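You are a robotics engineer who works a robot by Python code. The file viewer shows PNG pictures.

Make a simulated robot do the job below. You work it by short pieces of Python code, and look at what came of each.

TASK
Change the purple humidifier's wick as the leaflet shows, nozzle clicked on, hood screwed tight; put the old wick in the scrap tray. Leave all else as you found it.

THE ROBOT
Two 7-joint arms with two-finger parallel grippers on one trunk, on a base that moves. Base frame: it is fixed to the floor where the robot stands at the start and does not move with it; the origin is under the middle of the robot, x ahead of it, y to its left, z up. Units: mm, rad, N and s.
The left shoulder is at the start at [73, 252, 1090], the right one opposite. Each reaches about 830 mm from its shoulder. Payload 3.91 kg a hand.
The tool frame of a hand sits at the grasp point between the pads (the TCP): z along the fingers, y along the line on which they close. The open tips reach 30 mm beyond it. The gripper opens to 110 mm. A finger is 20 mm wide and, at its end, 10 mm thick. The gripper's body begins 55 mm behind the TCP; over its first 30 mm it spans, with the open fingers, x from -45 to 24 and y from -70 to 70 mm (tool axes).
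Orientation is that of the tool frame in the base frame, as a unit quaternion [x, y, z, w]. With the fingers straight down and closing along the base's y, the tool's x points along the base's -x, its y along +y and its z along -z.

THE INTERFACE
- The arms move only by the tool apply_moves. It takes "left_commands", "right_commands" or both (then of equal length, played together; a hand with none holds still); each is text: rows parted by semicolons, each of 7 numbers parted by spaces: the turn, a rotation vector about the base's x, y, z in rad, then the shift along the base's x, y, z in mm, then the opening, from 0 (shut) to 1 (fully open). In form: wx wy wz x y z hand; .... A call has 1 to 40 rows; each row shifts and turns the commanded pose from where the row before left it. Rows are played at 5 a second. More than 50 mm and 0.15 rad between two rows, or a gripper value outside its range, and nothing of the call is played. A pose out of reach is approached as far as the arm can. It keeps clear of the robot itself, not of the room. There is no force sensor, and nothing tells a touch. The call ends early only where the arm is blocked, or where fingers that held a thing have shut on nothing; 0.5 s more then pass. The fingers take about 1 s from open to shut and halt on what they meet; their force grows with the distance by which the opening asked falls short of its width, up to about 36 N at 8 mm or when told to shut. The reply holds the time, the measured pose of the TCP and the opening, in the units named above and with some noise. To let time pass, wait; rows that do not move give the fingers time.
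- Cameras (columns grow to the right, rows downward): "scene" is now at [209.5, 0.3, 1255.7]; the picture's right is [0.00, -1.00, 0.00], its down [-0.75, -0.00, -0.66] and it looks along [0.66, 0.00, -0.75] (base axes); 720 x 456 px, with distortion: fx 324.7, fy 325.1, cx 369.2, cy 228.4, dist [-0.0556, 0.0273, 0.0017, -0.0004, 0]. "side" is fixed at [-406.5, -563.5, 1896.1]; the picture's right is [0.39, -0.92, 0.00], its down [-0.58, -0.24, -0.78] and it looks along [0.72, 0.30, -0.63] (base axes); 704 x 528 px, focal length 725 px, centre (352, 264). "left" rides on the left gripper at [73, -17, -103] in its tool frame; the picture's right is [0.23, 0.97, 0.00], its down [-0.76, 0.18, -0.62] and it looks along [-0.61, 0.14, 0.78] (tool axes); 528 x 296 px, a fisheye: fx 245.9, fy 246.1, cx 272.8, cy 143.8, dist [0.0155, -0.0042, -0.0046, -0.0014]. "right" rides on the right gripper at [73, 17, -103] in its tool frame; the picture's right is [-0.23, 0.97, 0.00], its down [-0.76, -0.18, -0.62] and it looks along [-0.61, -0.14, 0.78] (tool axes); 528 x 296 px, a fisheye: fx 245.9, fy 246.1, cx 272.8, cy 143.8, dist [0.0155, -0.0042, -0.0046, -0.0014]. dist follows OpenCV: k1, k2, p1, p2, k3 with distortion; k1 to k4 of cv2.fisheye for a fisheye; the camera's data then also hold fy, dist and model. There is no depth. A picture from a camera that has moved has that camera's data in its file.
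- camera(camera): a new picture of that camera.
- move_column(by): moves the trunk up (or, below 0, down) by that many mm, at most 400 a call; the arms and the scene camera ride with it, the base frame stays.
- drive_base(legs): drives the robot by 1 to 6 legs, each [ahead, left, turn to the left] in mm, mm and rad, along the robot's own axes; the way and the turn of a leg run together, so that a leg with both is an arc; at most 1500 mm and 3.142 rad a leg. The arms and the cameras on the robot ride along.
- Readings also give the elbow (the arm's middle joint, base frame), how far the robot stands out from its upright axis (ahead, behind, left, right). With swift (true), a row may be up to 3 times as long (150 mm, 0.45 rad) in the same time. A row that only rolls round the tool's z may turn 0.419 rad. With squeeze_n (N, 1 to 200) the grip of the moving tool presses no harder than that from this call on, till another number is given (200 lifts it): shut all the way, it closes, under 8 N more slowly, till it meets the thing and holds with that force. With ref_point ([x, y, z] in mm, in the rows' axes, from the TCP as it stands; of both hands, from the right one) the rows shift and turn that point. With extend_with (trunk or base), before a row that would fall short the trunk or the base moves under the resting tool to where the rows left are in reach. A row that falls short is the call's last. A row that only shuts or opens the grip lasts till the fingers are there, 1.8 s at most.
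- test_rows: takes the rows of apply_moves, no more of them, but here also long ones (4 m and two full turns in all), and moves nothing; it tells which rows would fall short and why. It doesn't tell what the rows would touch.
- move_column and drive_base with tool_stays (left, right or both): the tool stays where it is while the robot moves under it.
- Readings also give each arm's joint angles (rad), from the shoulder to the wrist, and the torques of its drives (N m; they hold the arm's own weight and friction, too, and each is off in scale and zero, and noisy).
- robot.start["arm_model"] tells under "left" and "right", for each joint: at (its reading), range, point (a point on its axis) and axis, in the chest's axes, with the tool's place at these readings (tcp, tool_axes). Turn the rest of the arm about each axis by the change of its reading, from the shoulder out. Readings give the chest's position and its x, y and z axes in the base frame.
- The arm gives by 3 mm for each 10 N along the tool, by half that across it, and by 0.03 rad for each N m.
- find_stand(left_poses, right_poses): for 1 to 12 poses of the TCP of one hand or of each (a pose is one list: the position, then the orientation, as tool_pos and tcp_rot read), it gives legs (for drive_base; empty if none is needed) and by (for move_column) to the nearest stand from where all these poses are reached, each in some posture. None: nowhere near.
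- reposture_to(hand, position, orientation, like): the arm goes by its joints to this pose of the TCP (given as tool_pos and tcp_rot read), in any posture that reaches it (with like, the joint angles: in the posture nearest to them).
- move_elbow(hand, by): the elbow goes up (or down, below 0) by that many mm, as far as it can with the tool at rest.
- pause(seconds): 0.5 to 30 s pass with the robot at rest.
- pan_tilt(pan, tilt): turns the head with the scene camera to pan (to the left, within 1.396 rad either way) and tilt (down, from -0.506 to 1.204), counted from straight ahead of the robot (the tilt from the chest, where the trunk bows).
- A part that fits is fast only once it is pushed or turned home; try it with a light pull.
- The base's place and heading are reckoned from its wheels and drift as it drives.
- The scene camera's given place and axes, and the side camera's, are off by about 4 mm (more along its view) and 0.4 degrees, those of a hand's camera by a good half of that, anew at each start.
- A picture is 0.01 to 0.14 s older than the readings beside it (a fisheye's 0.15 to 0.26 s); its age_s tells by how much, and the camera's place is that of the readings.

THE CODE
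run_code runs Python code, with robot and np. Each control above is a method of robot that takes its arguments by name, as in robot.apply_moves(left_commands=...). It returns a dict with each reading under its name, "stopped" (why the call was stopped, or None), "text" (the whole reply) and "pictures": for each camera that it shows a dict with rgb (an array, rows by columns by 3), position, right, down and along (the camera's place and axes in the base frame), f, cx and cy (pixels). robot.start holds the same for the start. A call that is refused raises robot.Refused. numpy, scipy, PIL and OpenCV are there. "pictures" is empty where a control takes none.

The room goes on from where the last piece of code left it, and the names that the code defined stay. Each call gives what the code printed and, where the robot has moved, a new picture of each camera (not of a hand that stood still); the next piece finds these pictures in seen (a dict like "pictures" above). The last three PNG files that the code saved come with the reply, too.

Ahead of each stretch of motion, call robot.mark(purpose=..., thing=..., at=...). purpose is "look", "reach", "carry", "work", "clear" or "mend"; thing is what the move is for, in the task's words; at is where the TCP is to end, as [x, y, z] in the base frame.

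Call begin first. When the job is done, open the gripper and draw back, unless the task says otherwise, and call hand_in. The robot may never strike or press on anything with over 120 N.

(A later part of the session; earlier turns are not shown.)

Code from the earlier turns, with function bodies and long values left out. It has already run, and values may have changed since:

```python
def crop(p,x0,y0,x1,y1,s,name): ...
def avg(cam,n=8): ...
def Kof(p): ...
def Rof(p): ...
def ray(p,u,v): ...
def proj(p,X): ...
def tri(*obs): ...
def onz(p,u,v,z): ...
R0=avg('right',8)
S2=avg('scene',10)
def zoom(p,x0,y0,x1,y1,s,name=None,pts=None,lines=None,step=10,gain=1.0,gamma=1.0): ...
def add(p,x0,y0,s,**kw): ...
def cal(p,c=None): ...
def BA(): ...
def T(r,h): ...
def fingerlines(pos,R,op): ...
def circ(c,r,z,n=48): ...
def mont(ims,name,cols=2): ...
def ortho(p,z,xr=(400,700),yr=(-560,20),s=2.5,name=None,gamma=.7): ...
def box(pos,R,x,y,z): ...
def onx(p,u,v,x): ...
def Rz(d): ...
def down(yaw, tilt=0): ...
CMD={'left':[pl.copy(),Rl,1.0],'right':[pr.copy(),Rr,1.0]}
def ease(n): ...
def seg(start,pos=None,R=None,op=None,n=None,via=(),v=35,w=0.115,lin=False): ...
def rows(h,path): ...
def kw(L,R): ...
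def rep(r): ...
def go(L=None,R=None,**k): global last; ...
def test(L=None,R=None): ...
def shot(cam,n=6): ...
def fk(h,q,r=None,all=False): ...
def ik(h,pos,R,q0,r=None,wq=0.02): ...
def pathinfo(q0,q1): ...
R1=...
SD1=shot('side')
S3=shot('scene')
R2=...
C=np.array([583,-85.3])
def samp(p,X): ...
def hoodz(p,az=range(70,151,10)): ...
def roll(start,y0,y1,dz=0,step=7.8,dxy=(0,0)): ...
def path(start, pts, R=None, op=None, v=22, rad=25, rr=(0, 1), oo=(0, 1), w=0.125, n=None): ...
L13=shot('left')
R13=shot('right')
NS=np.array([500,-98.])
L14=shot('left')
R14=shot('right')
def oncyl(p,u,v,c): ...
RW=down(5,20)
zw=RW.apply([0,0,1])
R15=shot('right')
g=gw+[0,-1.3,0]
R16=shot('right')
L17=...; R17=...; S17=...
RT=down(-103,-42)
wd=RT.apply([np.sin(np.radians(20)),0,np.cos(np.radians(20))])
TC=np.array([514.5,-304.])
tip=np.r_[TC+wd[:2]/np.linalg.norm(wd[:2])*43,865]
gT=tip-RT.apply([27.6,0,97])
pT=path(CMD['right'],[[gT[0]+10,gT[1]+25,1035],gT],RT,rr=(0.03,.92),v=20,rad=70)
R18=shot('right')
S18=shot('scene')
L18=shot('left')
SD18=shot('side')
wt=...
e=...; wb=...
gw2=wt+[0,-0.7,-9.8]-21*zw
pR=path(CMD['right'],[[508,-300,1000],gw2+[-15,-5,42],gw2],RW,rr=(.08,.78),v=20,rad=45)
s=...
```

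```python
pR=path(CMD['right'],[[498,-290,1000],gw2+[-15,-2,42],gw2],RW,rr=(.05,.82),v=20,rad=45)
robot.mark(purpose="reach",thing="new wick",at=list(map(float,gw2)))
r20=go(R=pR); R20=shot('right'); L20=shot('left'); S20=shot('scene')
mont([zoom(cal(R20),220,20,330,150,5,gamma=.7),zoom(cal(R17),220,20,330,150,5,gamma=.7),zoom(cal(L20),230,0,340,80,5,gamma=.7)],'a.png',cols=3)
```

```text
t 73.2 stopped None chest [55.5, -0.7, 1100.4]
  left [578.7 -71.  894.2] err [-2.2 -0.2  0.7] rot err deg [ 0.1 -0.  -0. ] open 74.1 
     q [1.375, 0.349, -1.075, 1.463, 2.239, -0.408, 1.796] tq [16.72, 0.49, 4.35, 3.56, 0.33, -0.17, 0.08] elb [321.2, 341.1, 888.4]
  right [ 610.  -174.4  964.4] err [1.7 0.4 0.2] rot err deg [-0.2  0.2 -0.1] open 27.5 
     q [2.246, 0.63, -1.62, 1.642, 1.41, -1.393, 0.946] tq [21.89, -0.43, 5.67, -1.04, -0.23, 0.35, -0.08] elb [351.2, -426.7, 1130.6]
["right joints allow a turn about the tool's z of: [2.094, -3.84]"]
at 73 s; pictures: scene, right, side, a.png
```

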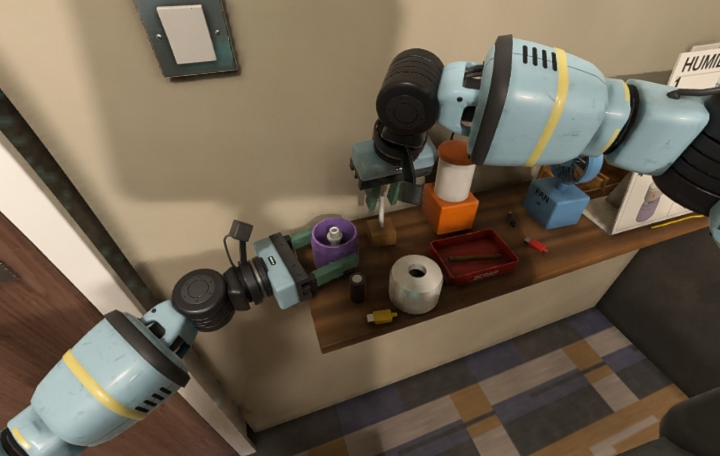

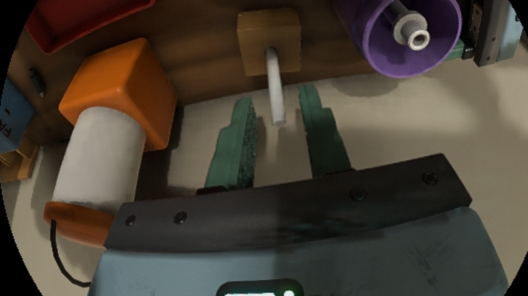

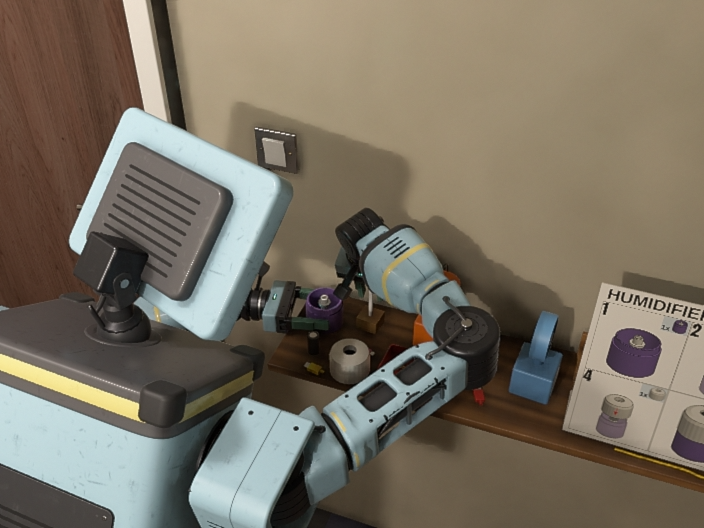

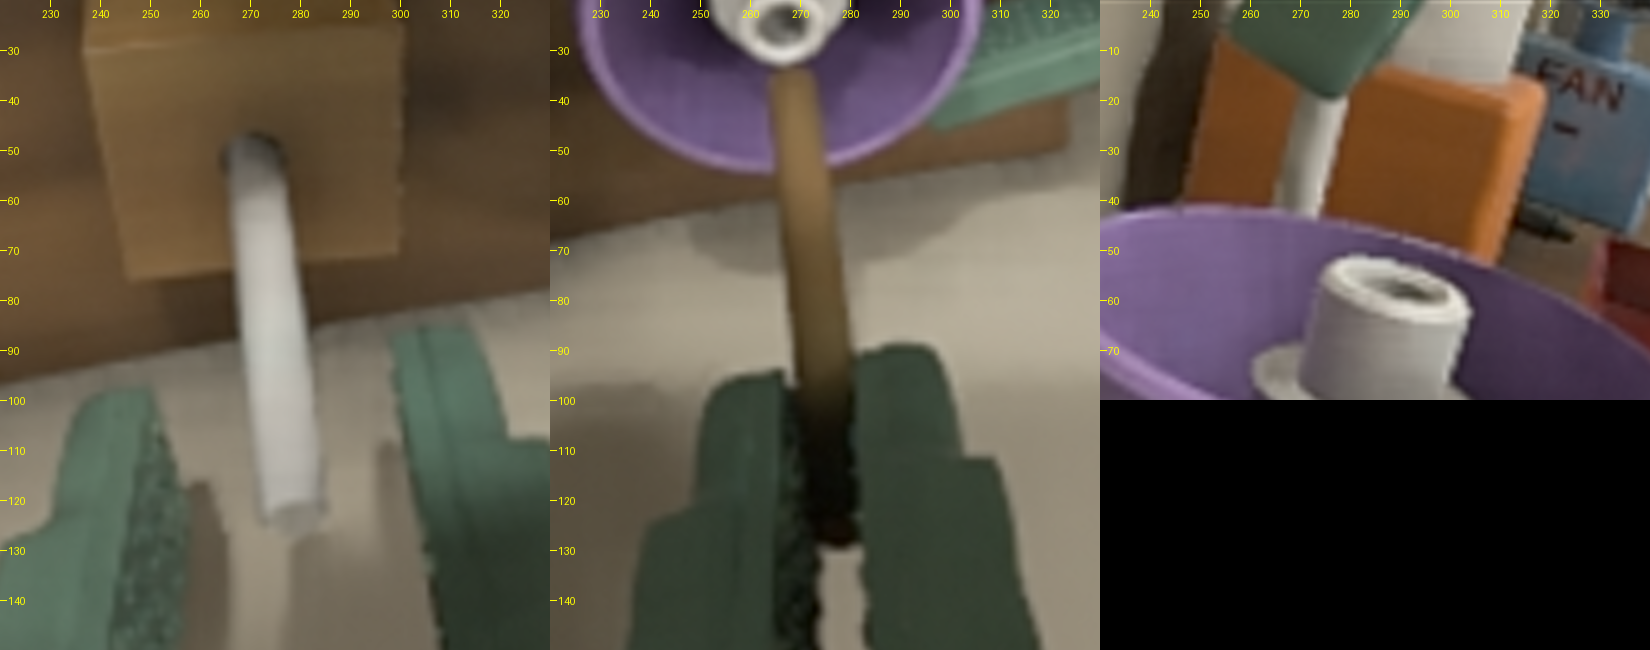

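```python
g2=gw2+[0,0.5,0]; hov=g+[0,0,71]
robot.mark(purpose="carry",thing="new wick",at=list(map(float,g)))
r21=go(R=[[g2,RW,0.2],[g2,RW,0.0]],squeeze_n=12)
if 4<r21['right_opening']<11:
    pR=path(CMD['right'],[g2+[0,0,86],g+[0,0,86],hov],v=12,rad=25)
    r22=go(R=pR); L22=shot('left'); R22=shot('right'); S22=shot('scene')
    mont([zoom(cal(L22),255,0,335,90,8,gamma=.8), zoom(cal(R22),230,0,310,90,8,gamma=.8),zoom(cal(S22),305,175,365,245,10,gamma=.8),zoom(cal(R22),220,20,330,150,5,gamma=.7)],'c.png')
```

```text
t 75.0 stopped None chest [55.4, -0.7, 1100.4]
  left [578.7 -71.  894.2] err [-2.2 -0.2  0.7] rot err deg [0.  0.1 0.1] open 74.1 
     q [1.375, 0.349, -1.075, 1.463, 2.239, -0.408, 1.796] tq [16.62, 0.52, 4.37, 3.56, 0.35, -0.18, 0.09] elb [321.2, 341.1, 888.4]
  right [ 608.4 -175.3  964.2] err [ 0.1 -1.  -0. ] rot err deg [-0.2  0.2 -0.1] open 6.7 
     q [2.248, 0.63, -1.618, 1.642, 1.41, -1.393, 0.944] tq [22.02, -0.48, 5.63, -1.32, -0.14, 0.3, -0.13] elb [351.2, -426.7, 1130.6]
["right joints allow a turn about the tool's z of: [2.094, -3.84]"]
t 78.6 stopped None chest [55.2, 0.9, 1099.1]
  left [578.7 -71.  894.2] err [-2.2 -0.2  0.7] rot err deg [0.1 0.  0. ] open 74.1 
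     q [1.379, 0.351, -1.077, 1.466, 2.238, -0.407, 1.799] tq [16.42, 0.22, 4.51, 3.49, 0.36, -0.07, 0.06] elb [322.4, 341.2, 888.6]
  right [ 576.7  -86.6 1035.9] err [-0.1 -0.7  0.7] rot err deg [-0.2  0.2 -0.1] open 6.7 
     q [2.377, 0.436, -1.567, 1.625, 1.515, -1.522, 1.107] tq [21.53, 0.02, 5.33, -2.53, -0.2, 0.36, -0.12] elb [374.0, -366.1, 1175.2]
["right joints allow a turn about the tool's z of: [1.92, -4.014]"]
at 79 s; pictures: scene, right, left, side, c.png
```

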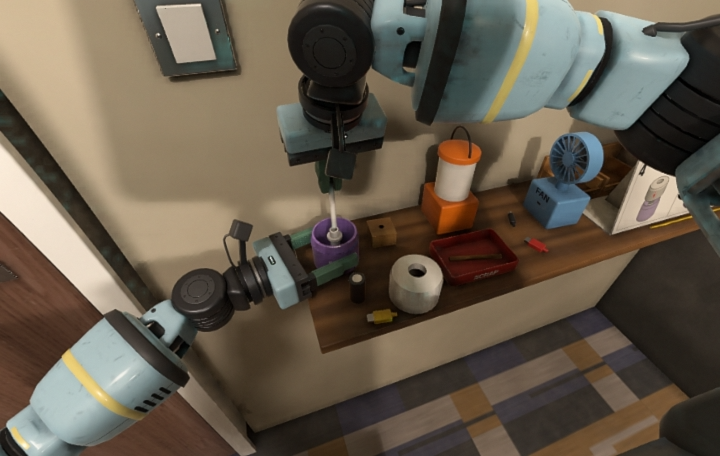

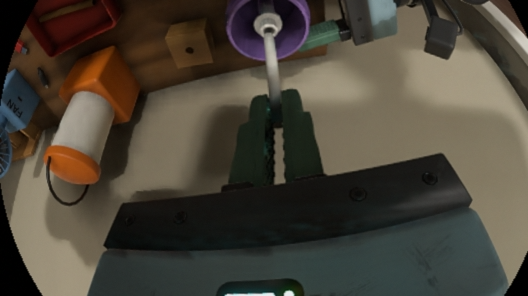

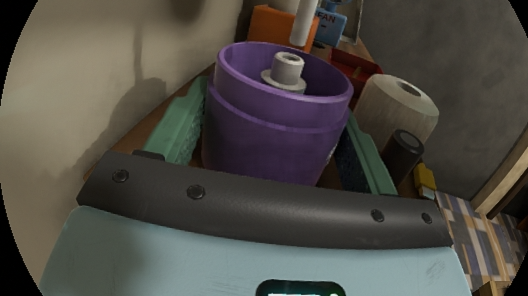

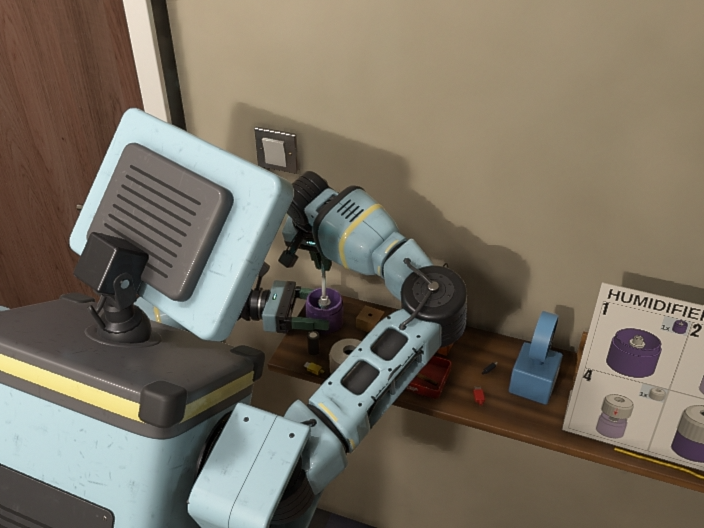

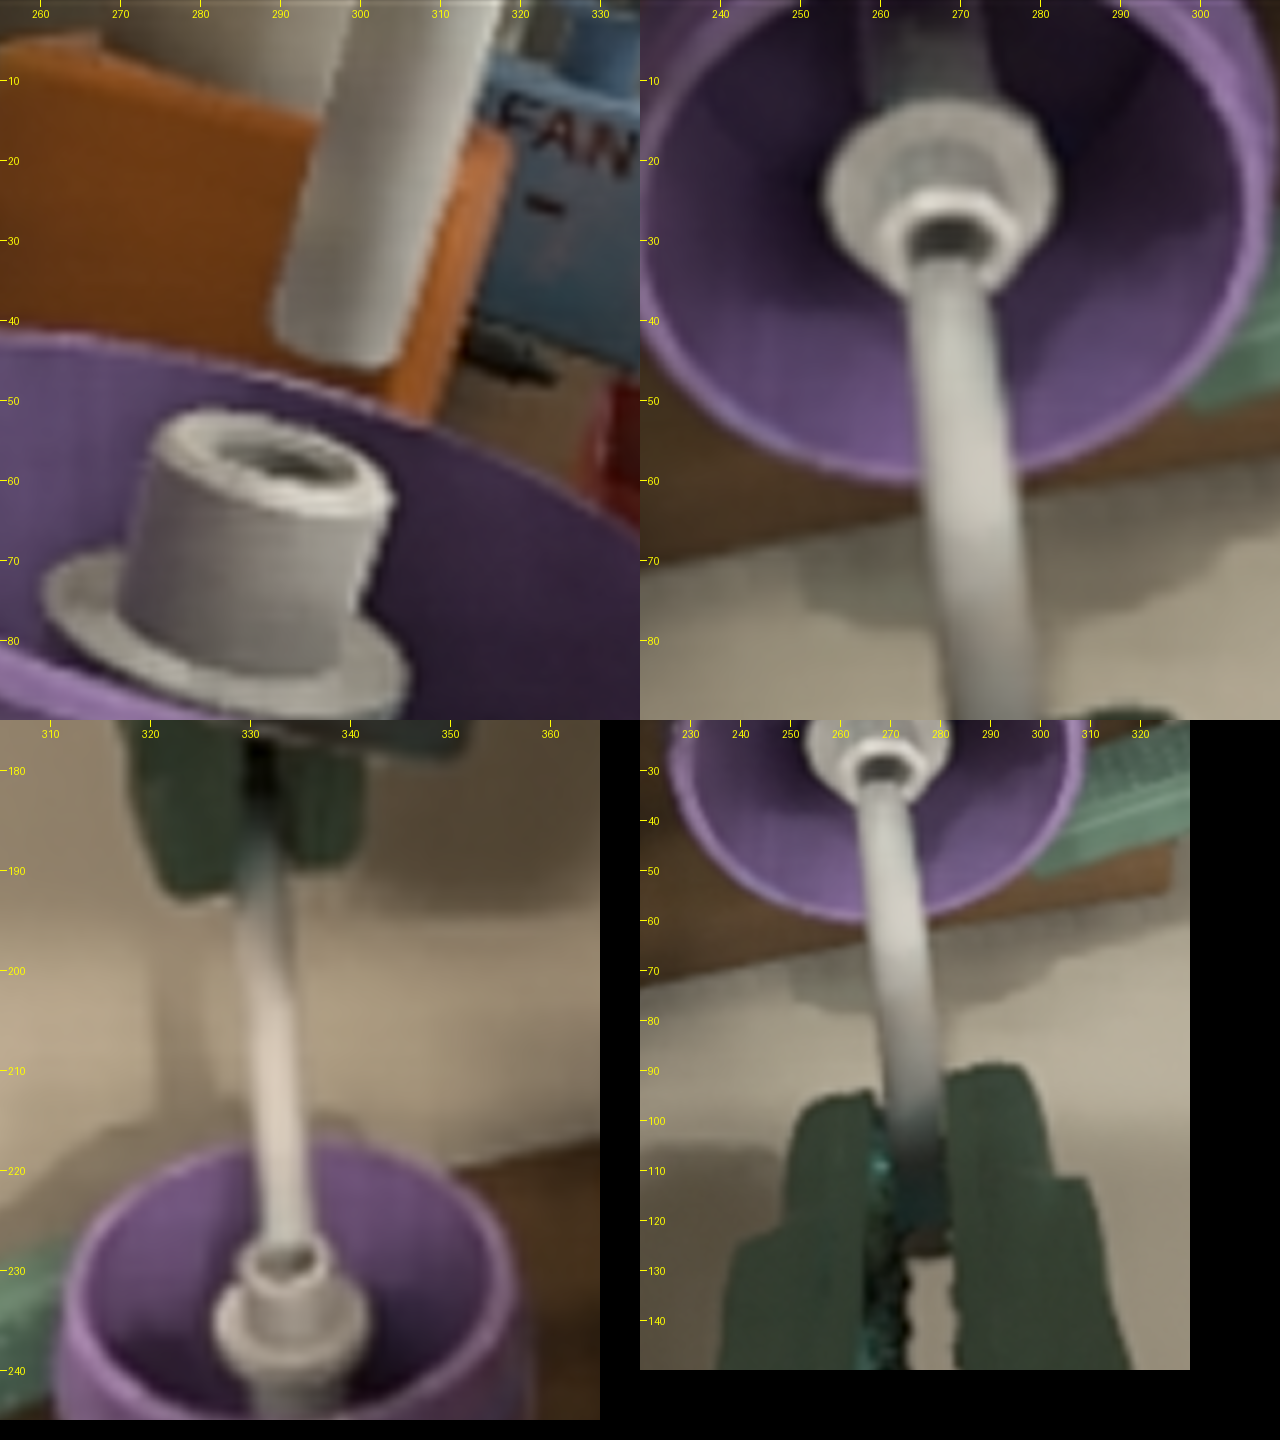

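```python
tp,e=tri((cal(L22),255+335/8,343/8),(cal(R22),230+308/8,287/8)); print(tp,e)
sk,e=tri((cal(L22),255+273.5/8,462/8),(cal(R22),230+309/8,245/8)); print(sk,e)
fl,e=tri((cal(L22),255+226/8,633/8),(cal(R22),230+300/8,197/8)); print(fl,e)
print(oncyl(cal(L22),255+415/8,30/8,tp),oncyl(cal(L22),255+338/8,325/8,tp),oncyl(cal(L22),255+273.5/8,462/8,tp),oncyl(cal(L22),255+226/8,633/8,tp))
print(onx(cal(R22),230+350/8,700/8,tp[0]),onx(cal(R22),230+310/8,310/8,tp[0]))
```

```text
[582.2 -85.5 936. ] [0.1, 0.1]
[583.3 -85.  927.4] [0.5, 0.5]
[583.7 -85.3 915.5] [0.0, 0.0]
[582.6 -85.5 955.5] [582.2 -85.5 937. ] [583.7 -85.3 927.5] [583.7 -85.3 915.6]
[582.2 -85.9 995.9] [582.2 -85.6 940.4]
at 79 s; pictures: none, as the robot has not moved
```

```python
robot.mark(purpose="carry",thing="new wick",at=list(map(float,g)))
r23=go(R=seg(CMD['right'],CMD['right'][0]+[1.3,0.5,-6],n=3)); L23=shot('left'); R23=shot('right')
axl=[np.array([[583.6,-85.2,915],[583.6,-85.2,960]])]
mont([zoom(cal(L23),255,0,335,90,8,gamma=.8,lines=axl), zoom(cal(R23),230,0,310,90,8,gamma=.8,lines=axl)],'c.png')
```

```text
t 79.4 stopped None chest [55.3, 0.9, 1099.1]
  left [578.7 -71.  894.2] err [-2.2 -0.2  0.7] rot err deg [ 0.2  0.1 -0. ] open 74.1 
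     q [1.377, 0.349, -1.077, 1.466, 2.238, -0.407, 1.799] tq [16.83, 0.71, 4.37, 3.61, 0.36, -0.13, 0.12] elb [322.4, 341.2, 888.6]
  right [ 576.9  -86.  1030.2] err [-1.2 -0.6  1. ] rot err deg [-0.2  0.2 -0.1] open 6.7 
     q [2.368, 0.435, -1.571, 1.627, 1.504, -1.515, 1.11] tq [21.9, 0.65, 5.55, -1.89, -0.22, 0.31, -0.09] elb [374.4, -365.6, 1174.8]
["right joints allow a turn about the tool's z of: [1.92, -4.014]"]
at 79 s; pictures: scene, right, left, side, c.png
```

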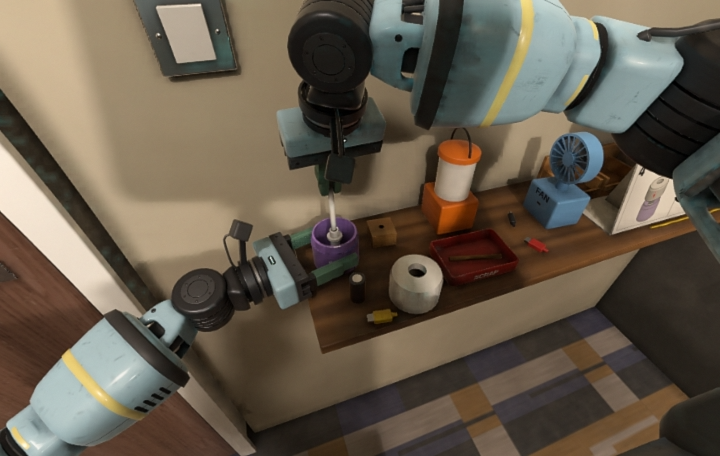

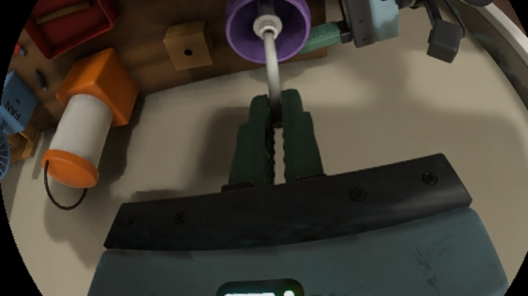

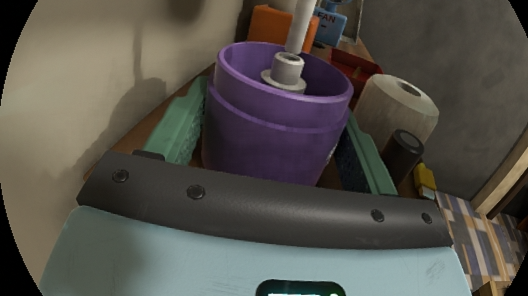

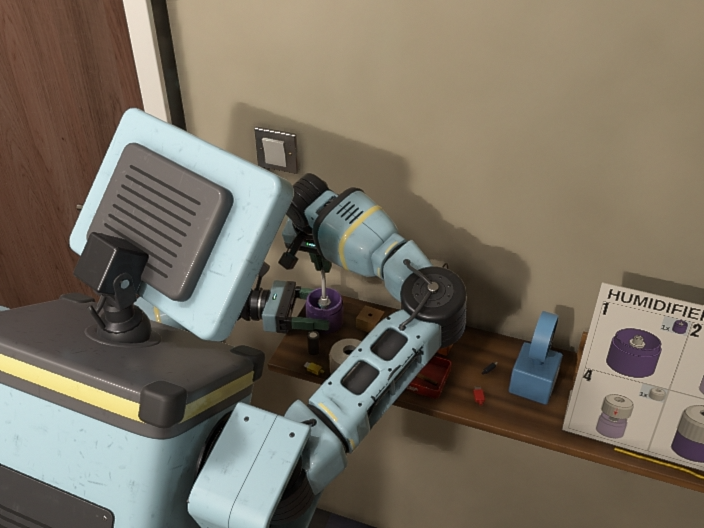

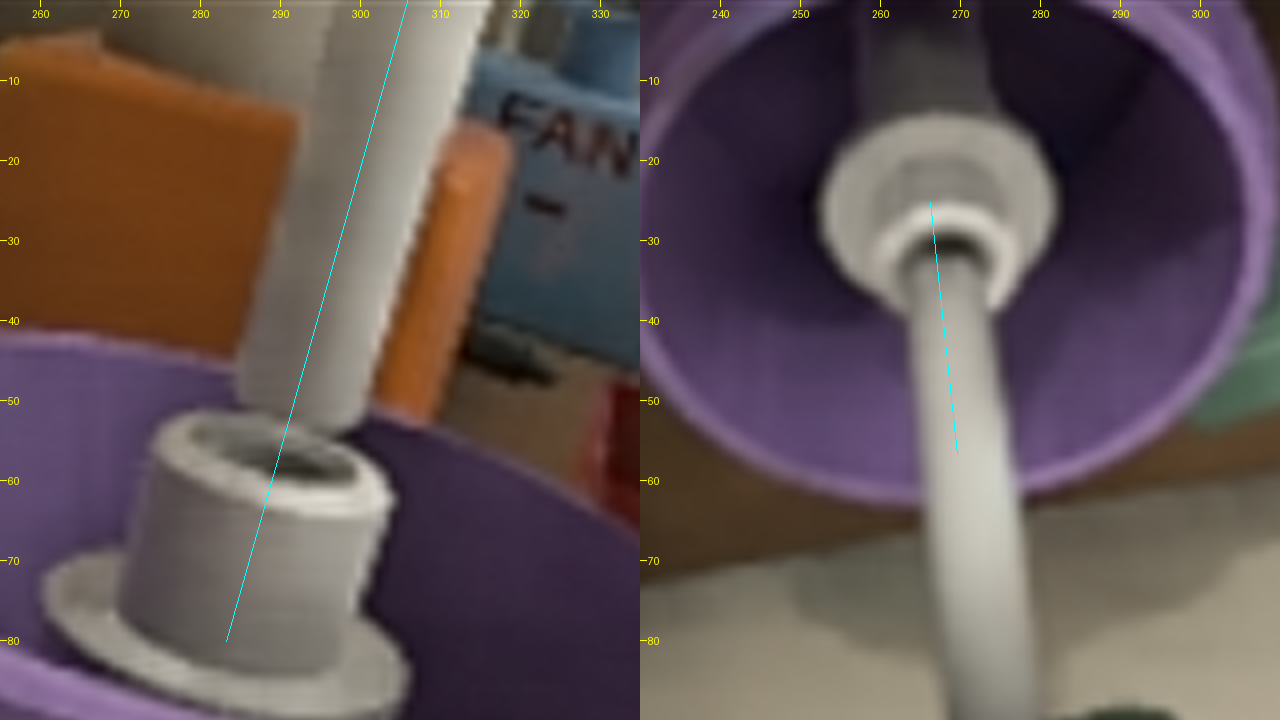

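```python
robot.mark(purpose="work",thing="new wick",at=list(map(float,g)))
r24=go(R=seg(CMD['right'],CMD['right'][0]+[0.3,0,-15],n=5,lin=True)); L24=shot('left'); R24=shot('right')
mont([zoom(cal(L24),255,0,335,90,8,gamma=.8,lines=axl), zoom(cal(R24),220,0,330,140,5,gamma=.7), zoom(cal(R23),220,0,330,140,5,gamma=.7)],'c.png',cols=3)
```

```text
t 80.8 stopped None chest [55.2, 0.9, 1099.1]
  left [578.8 -71.  894.2] err [-2.1 -0.2  0.7] rot err deg [0.  0.1 0.1] open 74.1 
     q [1.377, 0.349, -1.077, 1.466, 2.239, -0.407, 1.799] tq [16.86, 0.43, 4.28, 3.47, 0.33, -0.17, 0.1] elb [322.4, 341.2, 888.6]
  right [ 578.4  -85.2 1015.7] err [-0.   0.2  1.5] rot err deg [-0.2  0.2 -0.1] open 6.7 
     q [2.342, 0.438, -1.581, 1.637, 1.482, -1.496, 1.119] tq [21.7, 0.66, 5.35, -1.79, -0.22, 0.31, -0.12] elb [378.6, -366.7, 1164.0]
["right joints allow a turn about the tool's z of: [1.92, -4.014]"]
at 81 s; pictures: scene, right, left, side, c.png
```

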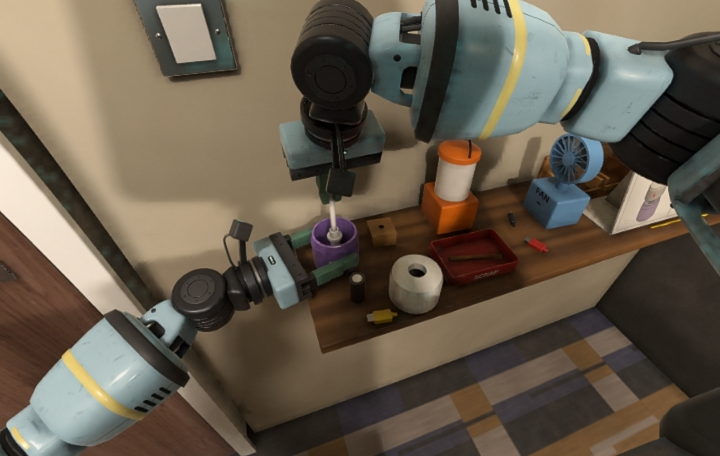

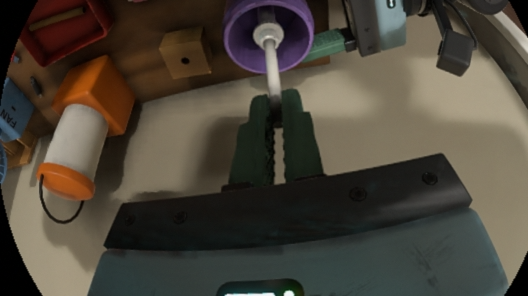

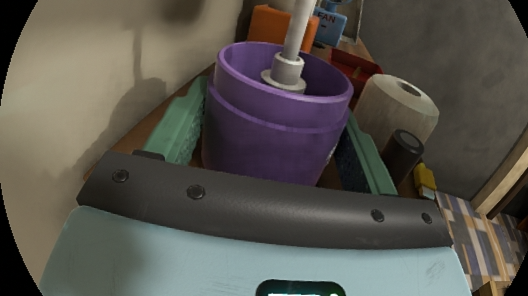

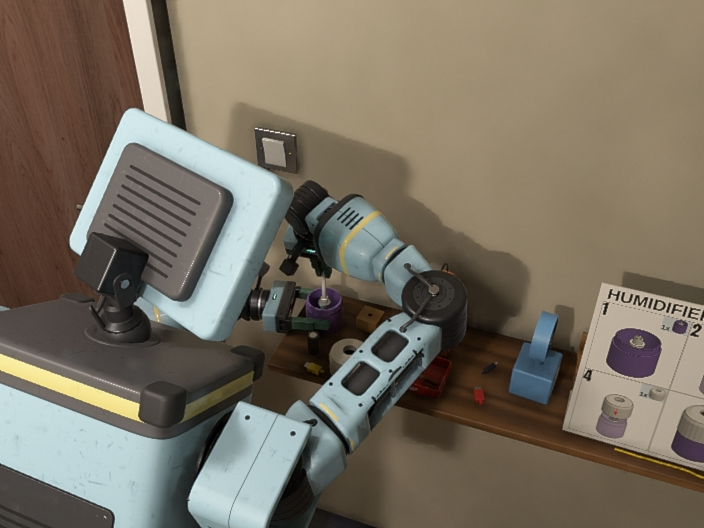

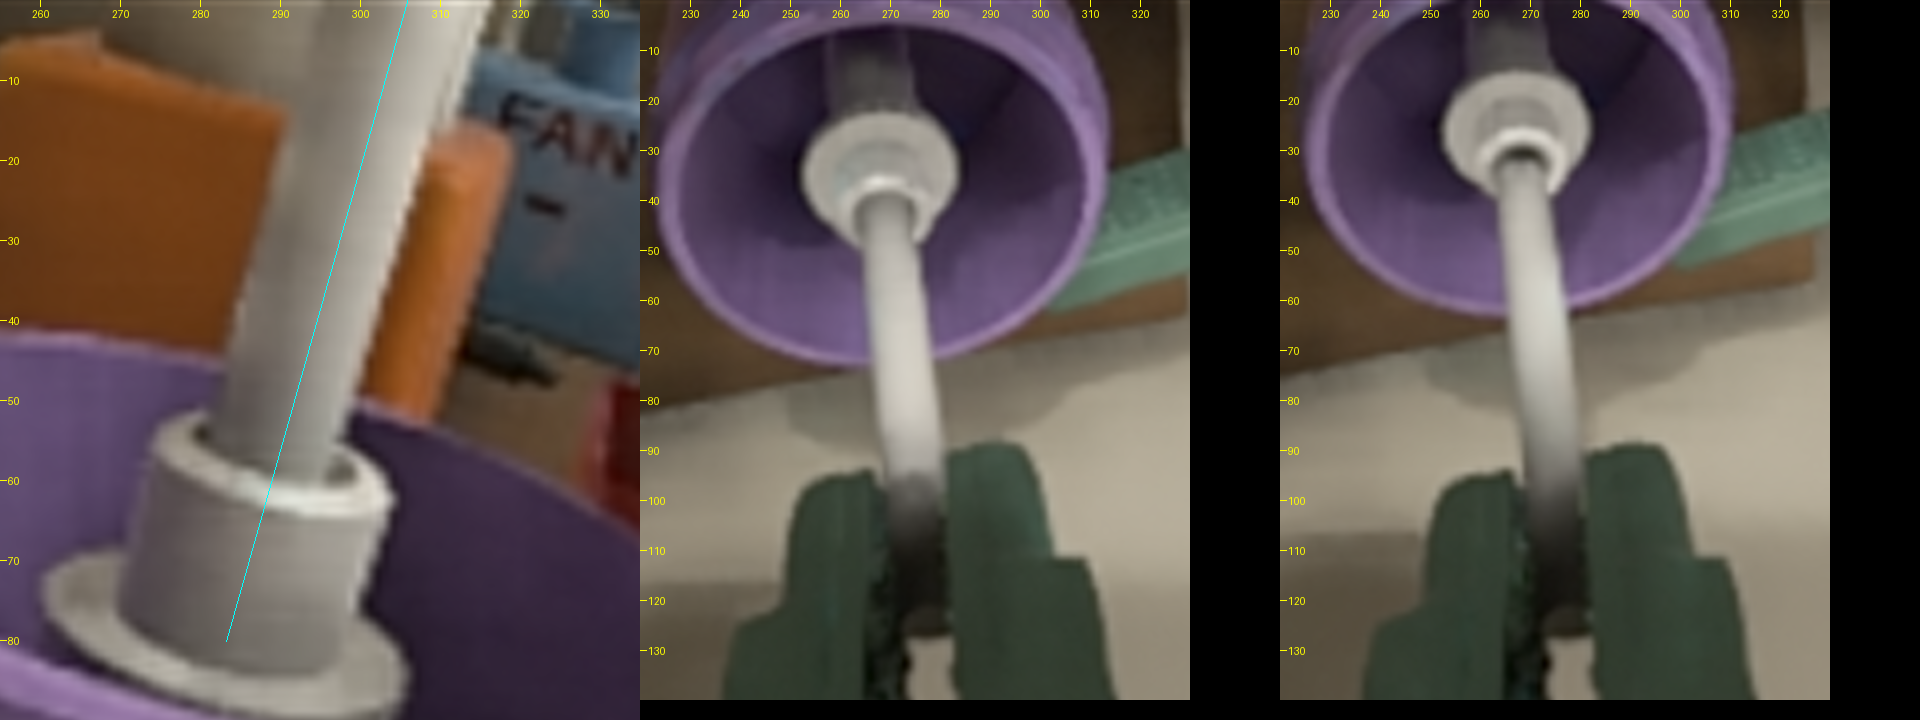

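```python
e_=CMD['right'][0].copy(); e_[2]=962.5; e_[0]-=0.2
r25=go(R=path(CMD['right'],[e_],v=6)); L25=shot('left'); R25=shot('right')
mont([zoom(cal(L25),255,0,335,90,8,gamma=.8,lines=axl), zoom(cal(R25),220,0,330,140,5,gamma=.7), zoom(cal(R16),220,0,330,140,5,gamma=.7)],'c.png',cols=3)
```

```text
t 82.8 stopped None chest [54.9, 0.9, 1099.3]
  left [578.8 -71.  894.1] err [-2.1 -0.2  0.6] rot err deg [ 0.   0.2 -0. ] open 74.1 
     q [1.375, 0.349, -1.075, 1.464, 2.239, -0.408, 1.798] tq [16.6, -0.44, 4.39, 4.02, 0.42, -0.36, 0.06] elb [319.7, 340.9, 886.2]
  right [576.7 -85.3 966.4] err [-1.5  0.1  3.9] rot err deg [-0.2  0.  -0. ] open 6.7 
     q [2.272, 0.449, -1.632, 1.679, 1.403, -1.424, 1.161] tq [18.34, 0.23, 4.02, -1.22, 0.01, 0.4, -0.07] elb [382.3, -370.1, 1140.9]
["right joints allow a turn about the tool's z of: [1.92, -4.189]"]
at 83 s; pictures: scene, right, left, side, c.png
```

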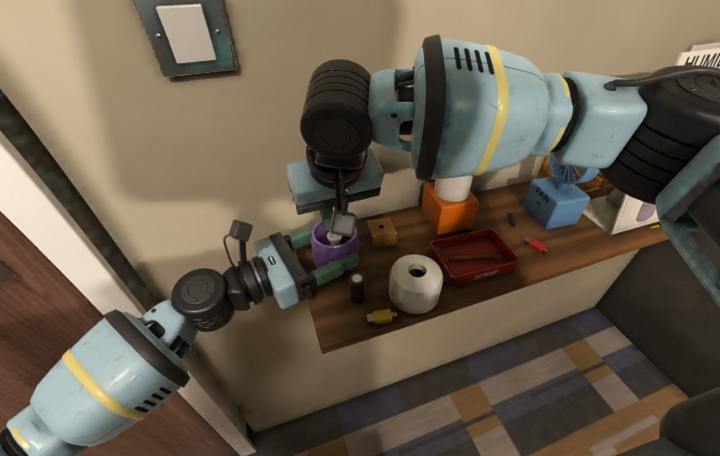

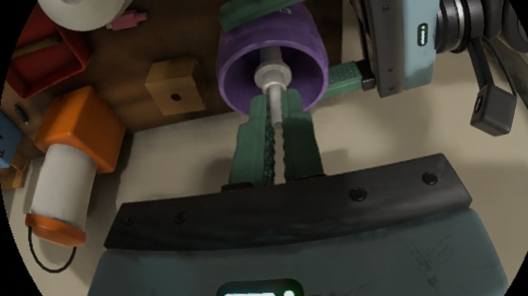

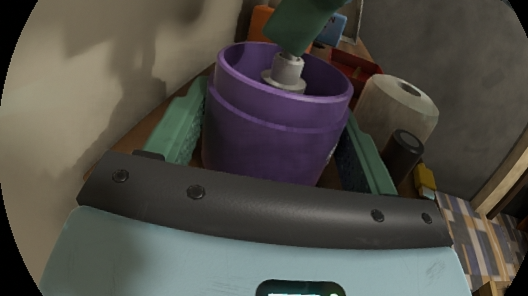

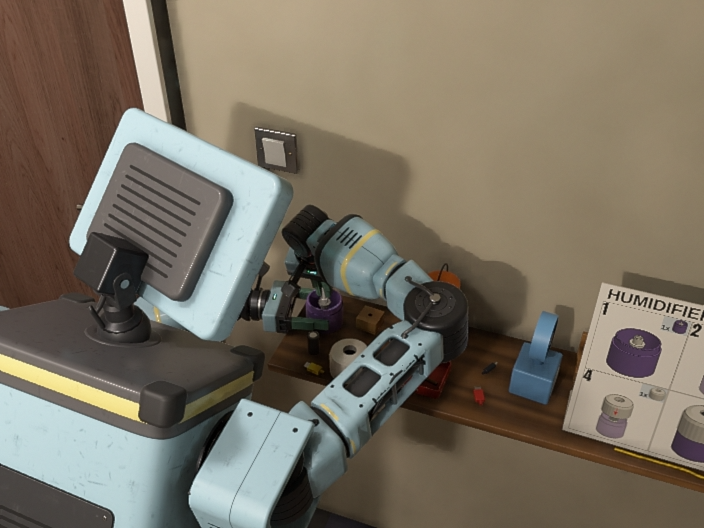

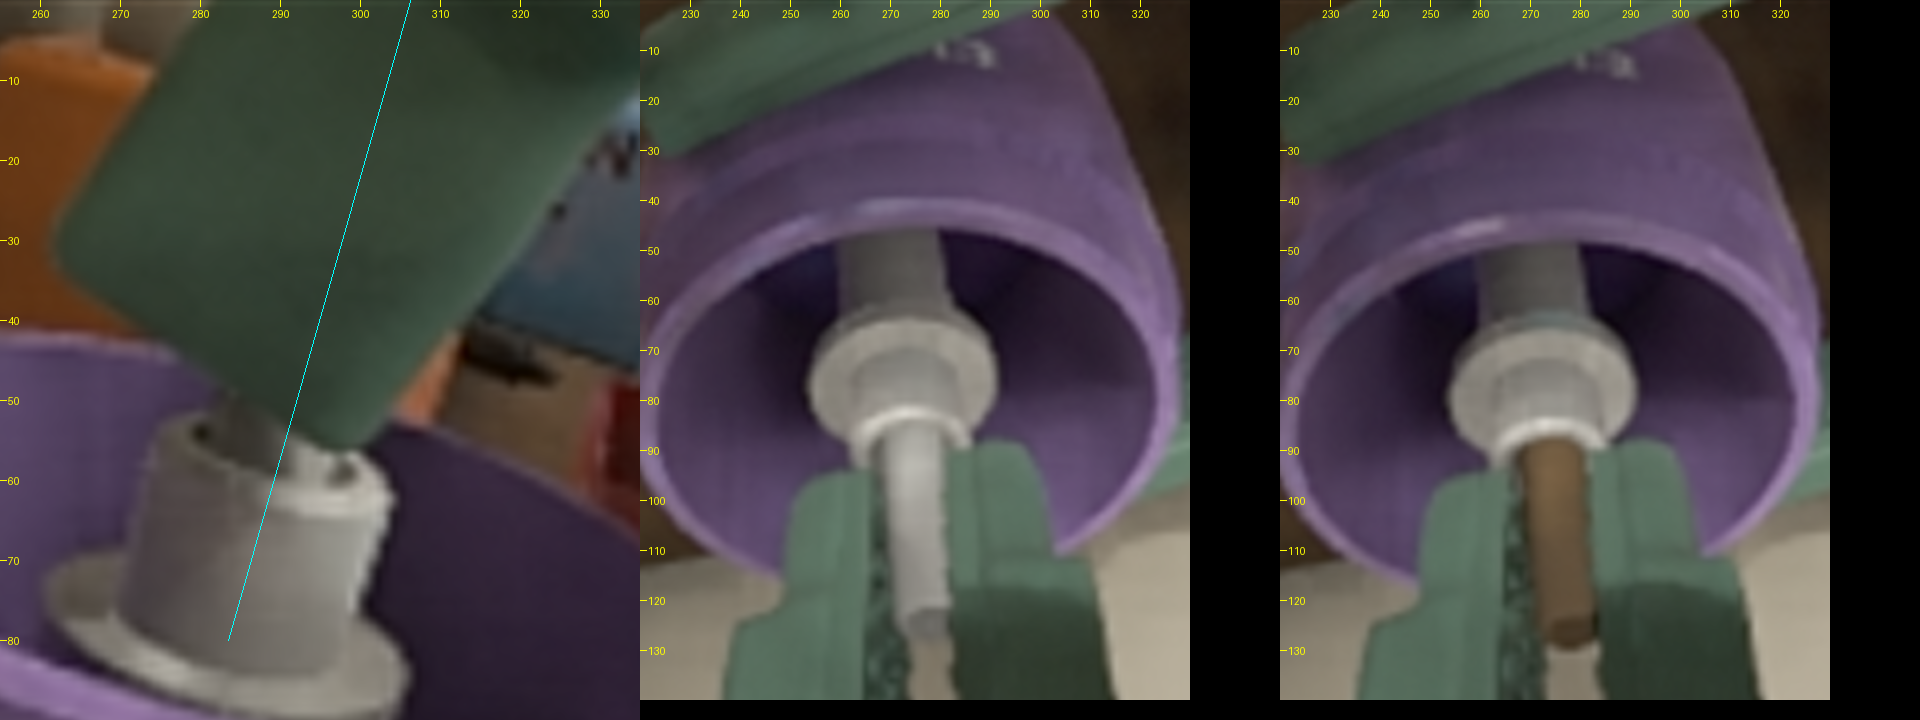

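```python
robot.mark(purpose="clear",thing="new wick",at=[578,-85,1000])
s=[CMD['right'][0]+[0,0,2],RW,0.22]; go(R=[s,s],squeeze_n=200)
robot.mark(purpose="reach",thing="nozzle",at=[500,-98,904])
pR=path(CMD['right'],[s[0]+[0,0,40],[*NS,997],[*NS,904]],down(5),0.37,rr=(.2,.65),oo=(.1,.6),v=17,rad=30)
r26=go(R=pR); L26=shot('left'); R26=shot('right')
mont([zoom(cal(L26),255,0,335,90,6,gamma=.8),zoom(cal(L14),255,0,335,90,6,gamma=.8), zoom(cal(R26),220,50,330,170,4.5,gamma=.55), zoom(cal(R14),220,50,330,170,4.5,gamma=.55)],'c.png')
```

```text
t 83.3 stopped None chest [55.3, 0.9, 1099.1]
  left [578.5 -71.2 894.2] err [-2.4 -0.4  0.7] rot err deg [ 0.3 -0.  -0. ] open 74.1 
     q [1.377, 0.349, -1.077, 1.466, 2.238, -0.407, 1.798] tq [17.15, 0.8, 4.29, 3.63, 0.3, -0.18, 0.07] elb [322.4, 340.9, 886.2]
  right [577.5 -85.9 964. ] err [-0.7 -0.5 -0.5] rot err deg [-0.2  0.  -0. ] open 24.0 
     q [2.271, 0.45, -1.634, 1.681, 1.401, -1.424, 1.164] tq [21.66, 0.23, 5.76, -1.65, -0.22, 0.35, -0.2] elb [382.3, -370.1, 1140.9]
["right joints allow a turn about the tool's z of: [1.92, -4.189]"]
t 86.1 stopped None chest [55.6, 0.6, 1103.0]
  left [578.8 -71.  894.2] err [-2.1 -0.2  0.7] rot err deg [0.1 0.  0. ] open 74.1 
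     q [1.365, 0.344, -1.07, 1.454, 2.241, -0.415, 1.784] tq [16.71, 0.71, 4.2, 3.8, 0.31, -0.18, 0.08] elb [321.2, 337.3, 888.7]
  right [500.3 -97.4 904.4] err [0.3 0.6 0.4] rot err deg [-0.2  0.1  0.2] open 41.1 
     q [2.161, 0.485, -1.648, 1.756, 1.614, -1.517, 1.178] tq [21.04, 0.67, 5.28, -1.3, 0.0, 0.18, -0.19] elb [379.9, -380.0, 1112.3]
["right joints allow a turn about the tool's z of: [1.745, -4.189]"]
at 86 s; pictures: scene, right, left, side, c.png
```

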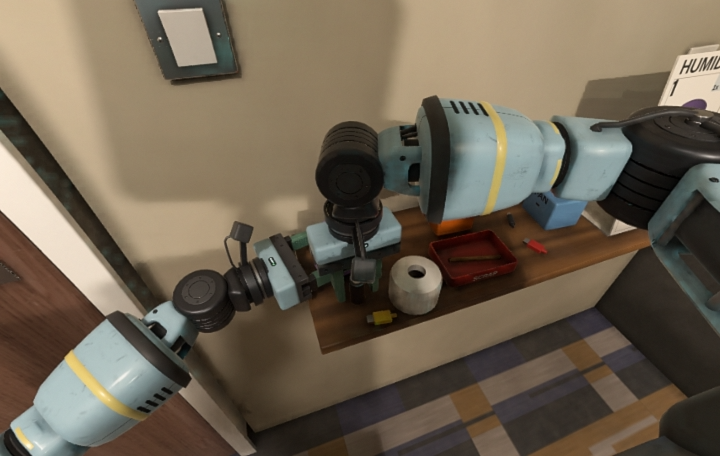

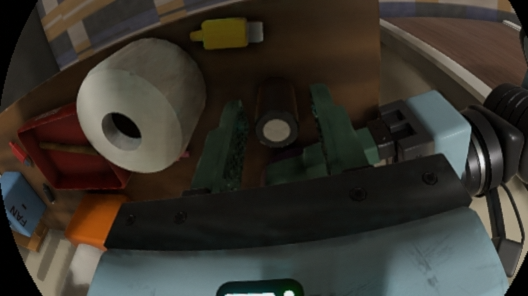

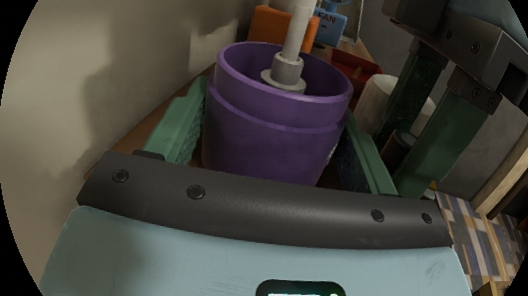

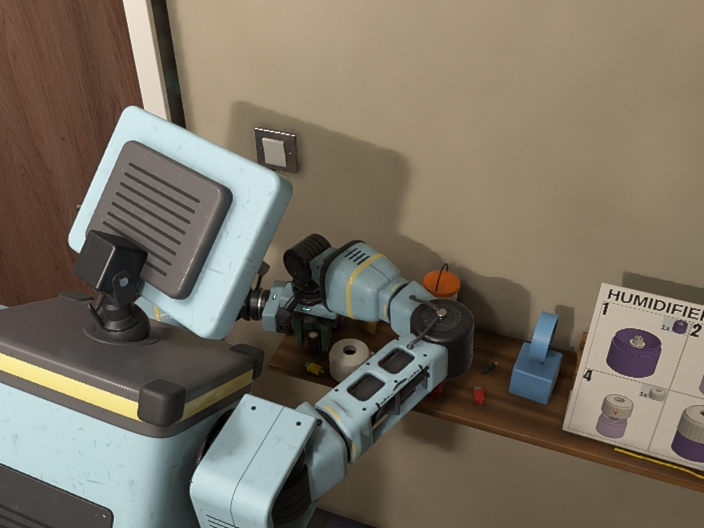

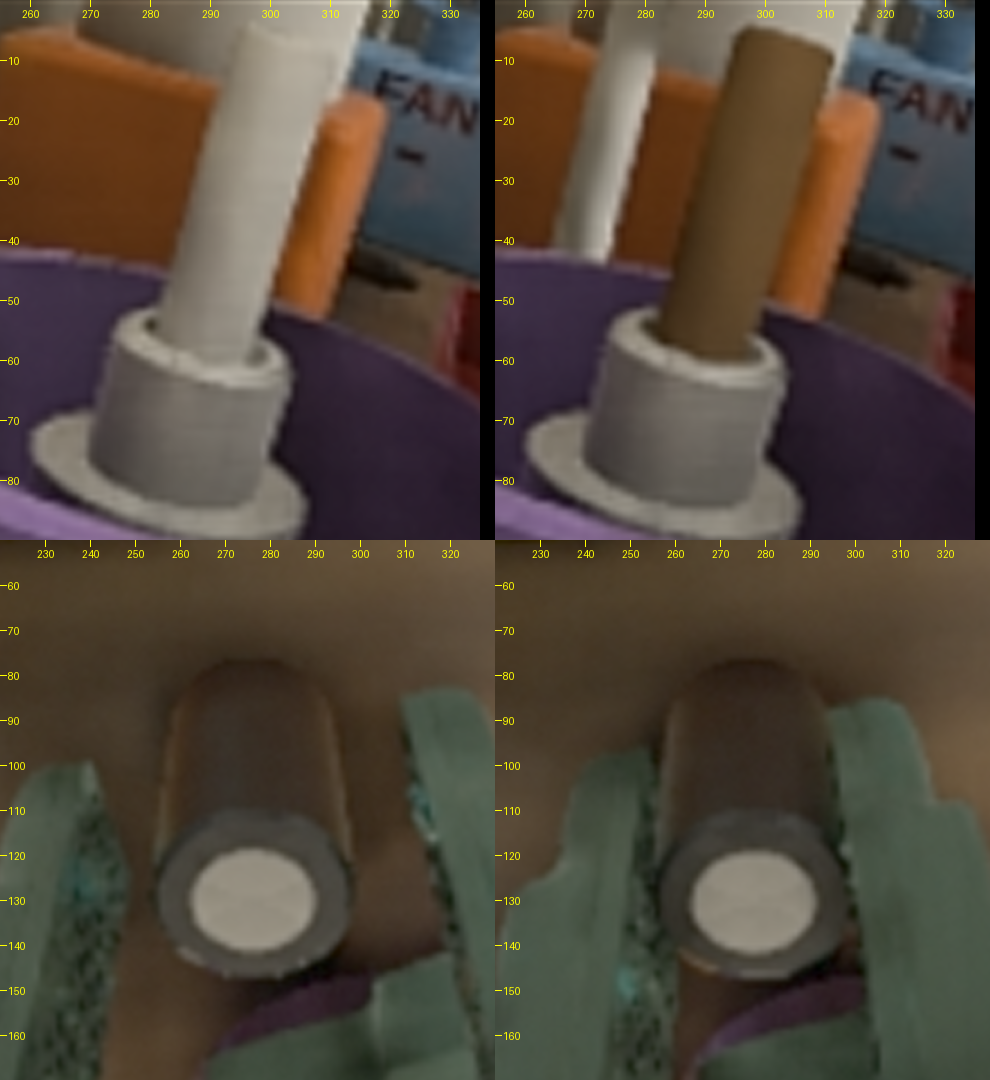

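```python
robot.mark(purpose="carry",thing="nozzle",at=[584,-84,963])
r27=go(R=[[CMD['right'][0],down(5),0.0]])
if 20<r27['right_opening']<26:
    pR=path(CMD['right'],[[*NS,1016],[584,-84.2,1032],[584,-84.2,977.5]],v=13,rad=22)
    r28=go(R=pR); L28=shot('left'); R28=shot('right')
    mont([zoom(cal(L28),245,10,335,100,6,gamma=.7),zoom(cal(L13),245,10,335,100,6,gamma=.7), zoom(cal(R28),230,50,320,150,6,gamma=.6), zoom(cal(R13),230,50,320,150,6,gamma=.6)],'c.png')
```

```text
t 86.9 stopped None chest [55.6, 0.6, 1103.0]
  left [578.8 -71.  894.2] err [-2.1 -0.2  0.7] rot err deg [0.  0.1 0.1] open 74.1 
     q [1.365, 0.344, -1.07, 1.456, 2.241, -0.415, 1.784] tq [16.48, 0.39, 4.31, 3.72, 0.36, -0.2, 0.1] elb [318.7, 341.3, 890.8]
  right [500.4 -97.5 904.1] err [0.4 0.5 0.1] rot err deg [-0.2  0.1  0.2] open 23.3 
     q [2.161, 0.485, -1.648, 1.756, 1.614, -1.517, 1.178] tq [21.66, -0.06, 5.51, -0.91, 0.1, 0.07, -0.13] elb [379.9, -380.0, 1112.3]
["right joints allow a turn about the tool's z of: [1.745, -4.189]"]
t 91.2 stopped None chest [56.2, 0.5, 1100.2]
  left [578.8 -71.  894.2] err [-2.1 -0.2  0.7] rot err deg [ 0.2 -0.   0.1] open 74.1 
     q [1.379, 0.351, -1.079, 1.466, 2.238, -0.407, 1.801] tq [16.44, 0.11, 4.39, 3.43, 0.37, -0.17, 0.1] elb [323.5, 338.7, 884.8]
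  right [583.9 -84.6 977.7] err [-0.1 -0.4  0.2] rot err deg [-0.2  0.1  0.2] open 23.3 
     q [2.267, 0.311, -1.588, 1.311, 1.71, -1.644, 0.915] tq [23.92, 0.75, 5.0, -1.12, 0.01, 0.14, -0.09] elb [392.3, -323.7, 1139.0]
["right joints allow a turn about the tool's z of: [2.094, -3.84]"]
at 91 s; pictures: scene, right, left, side, c.png
```

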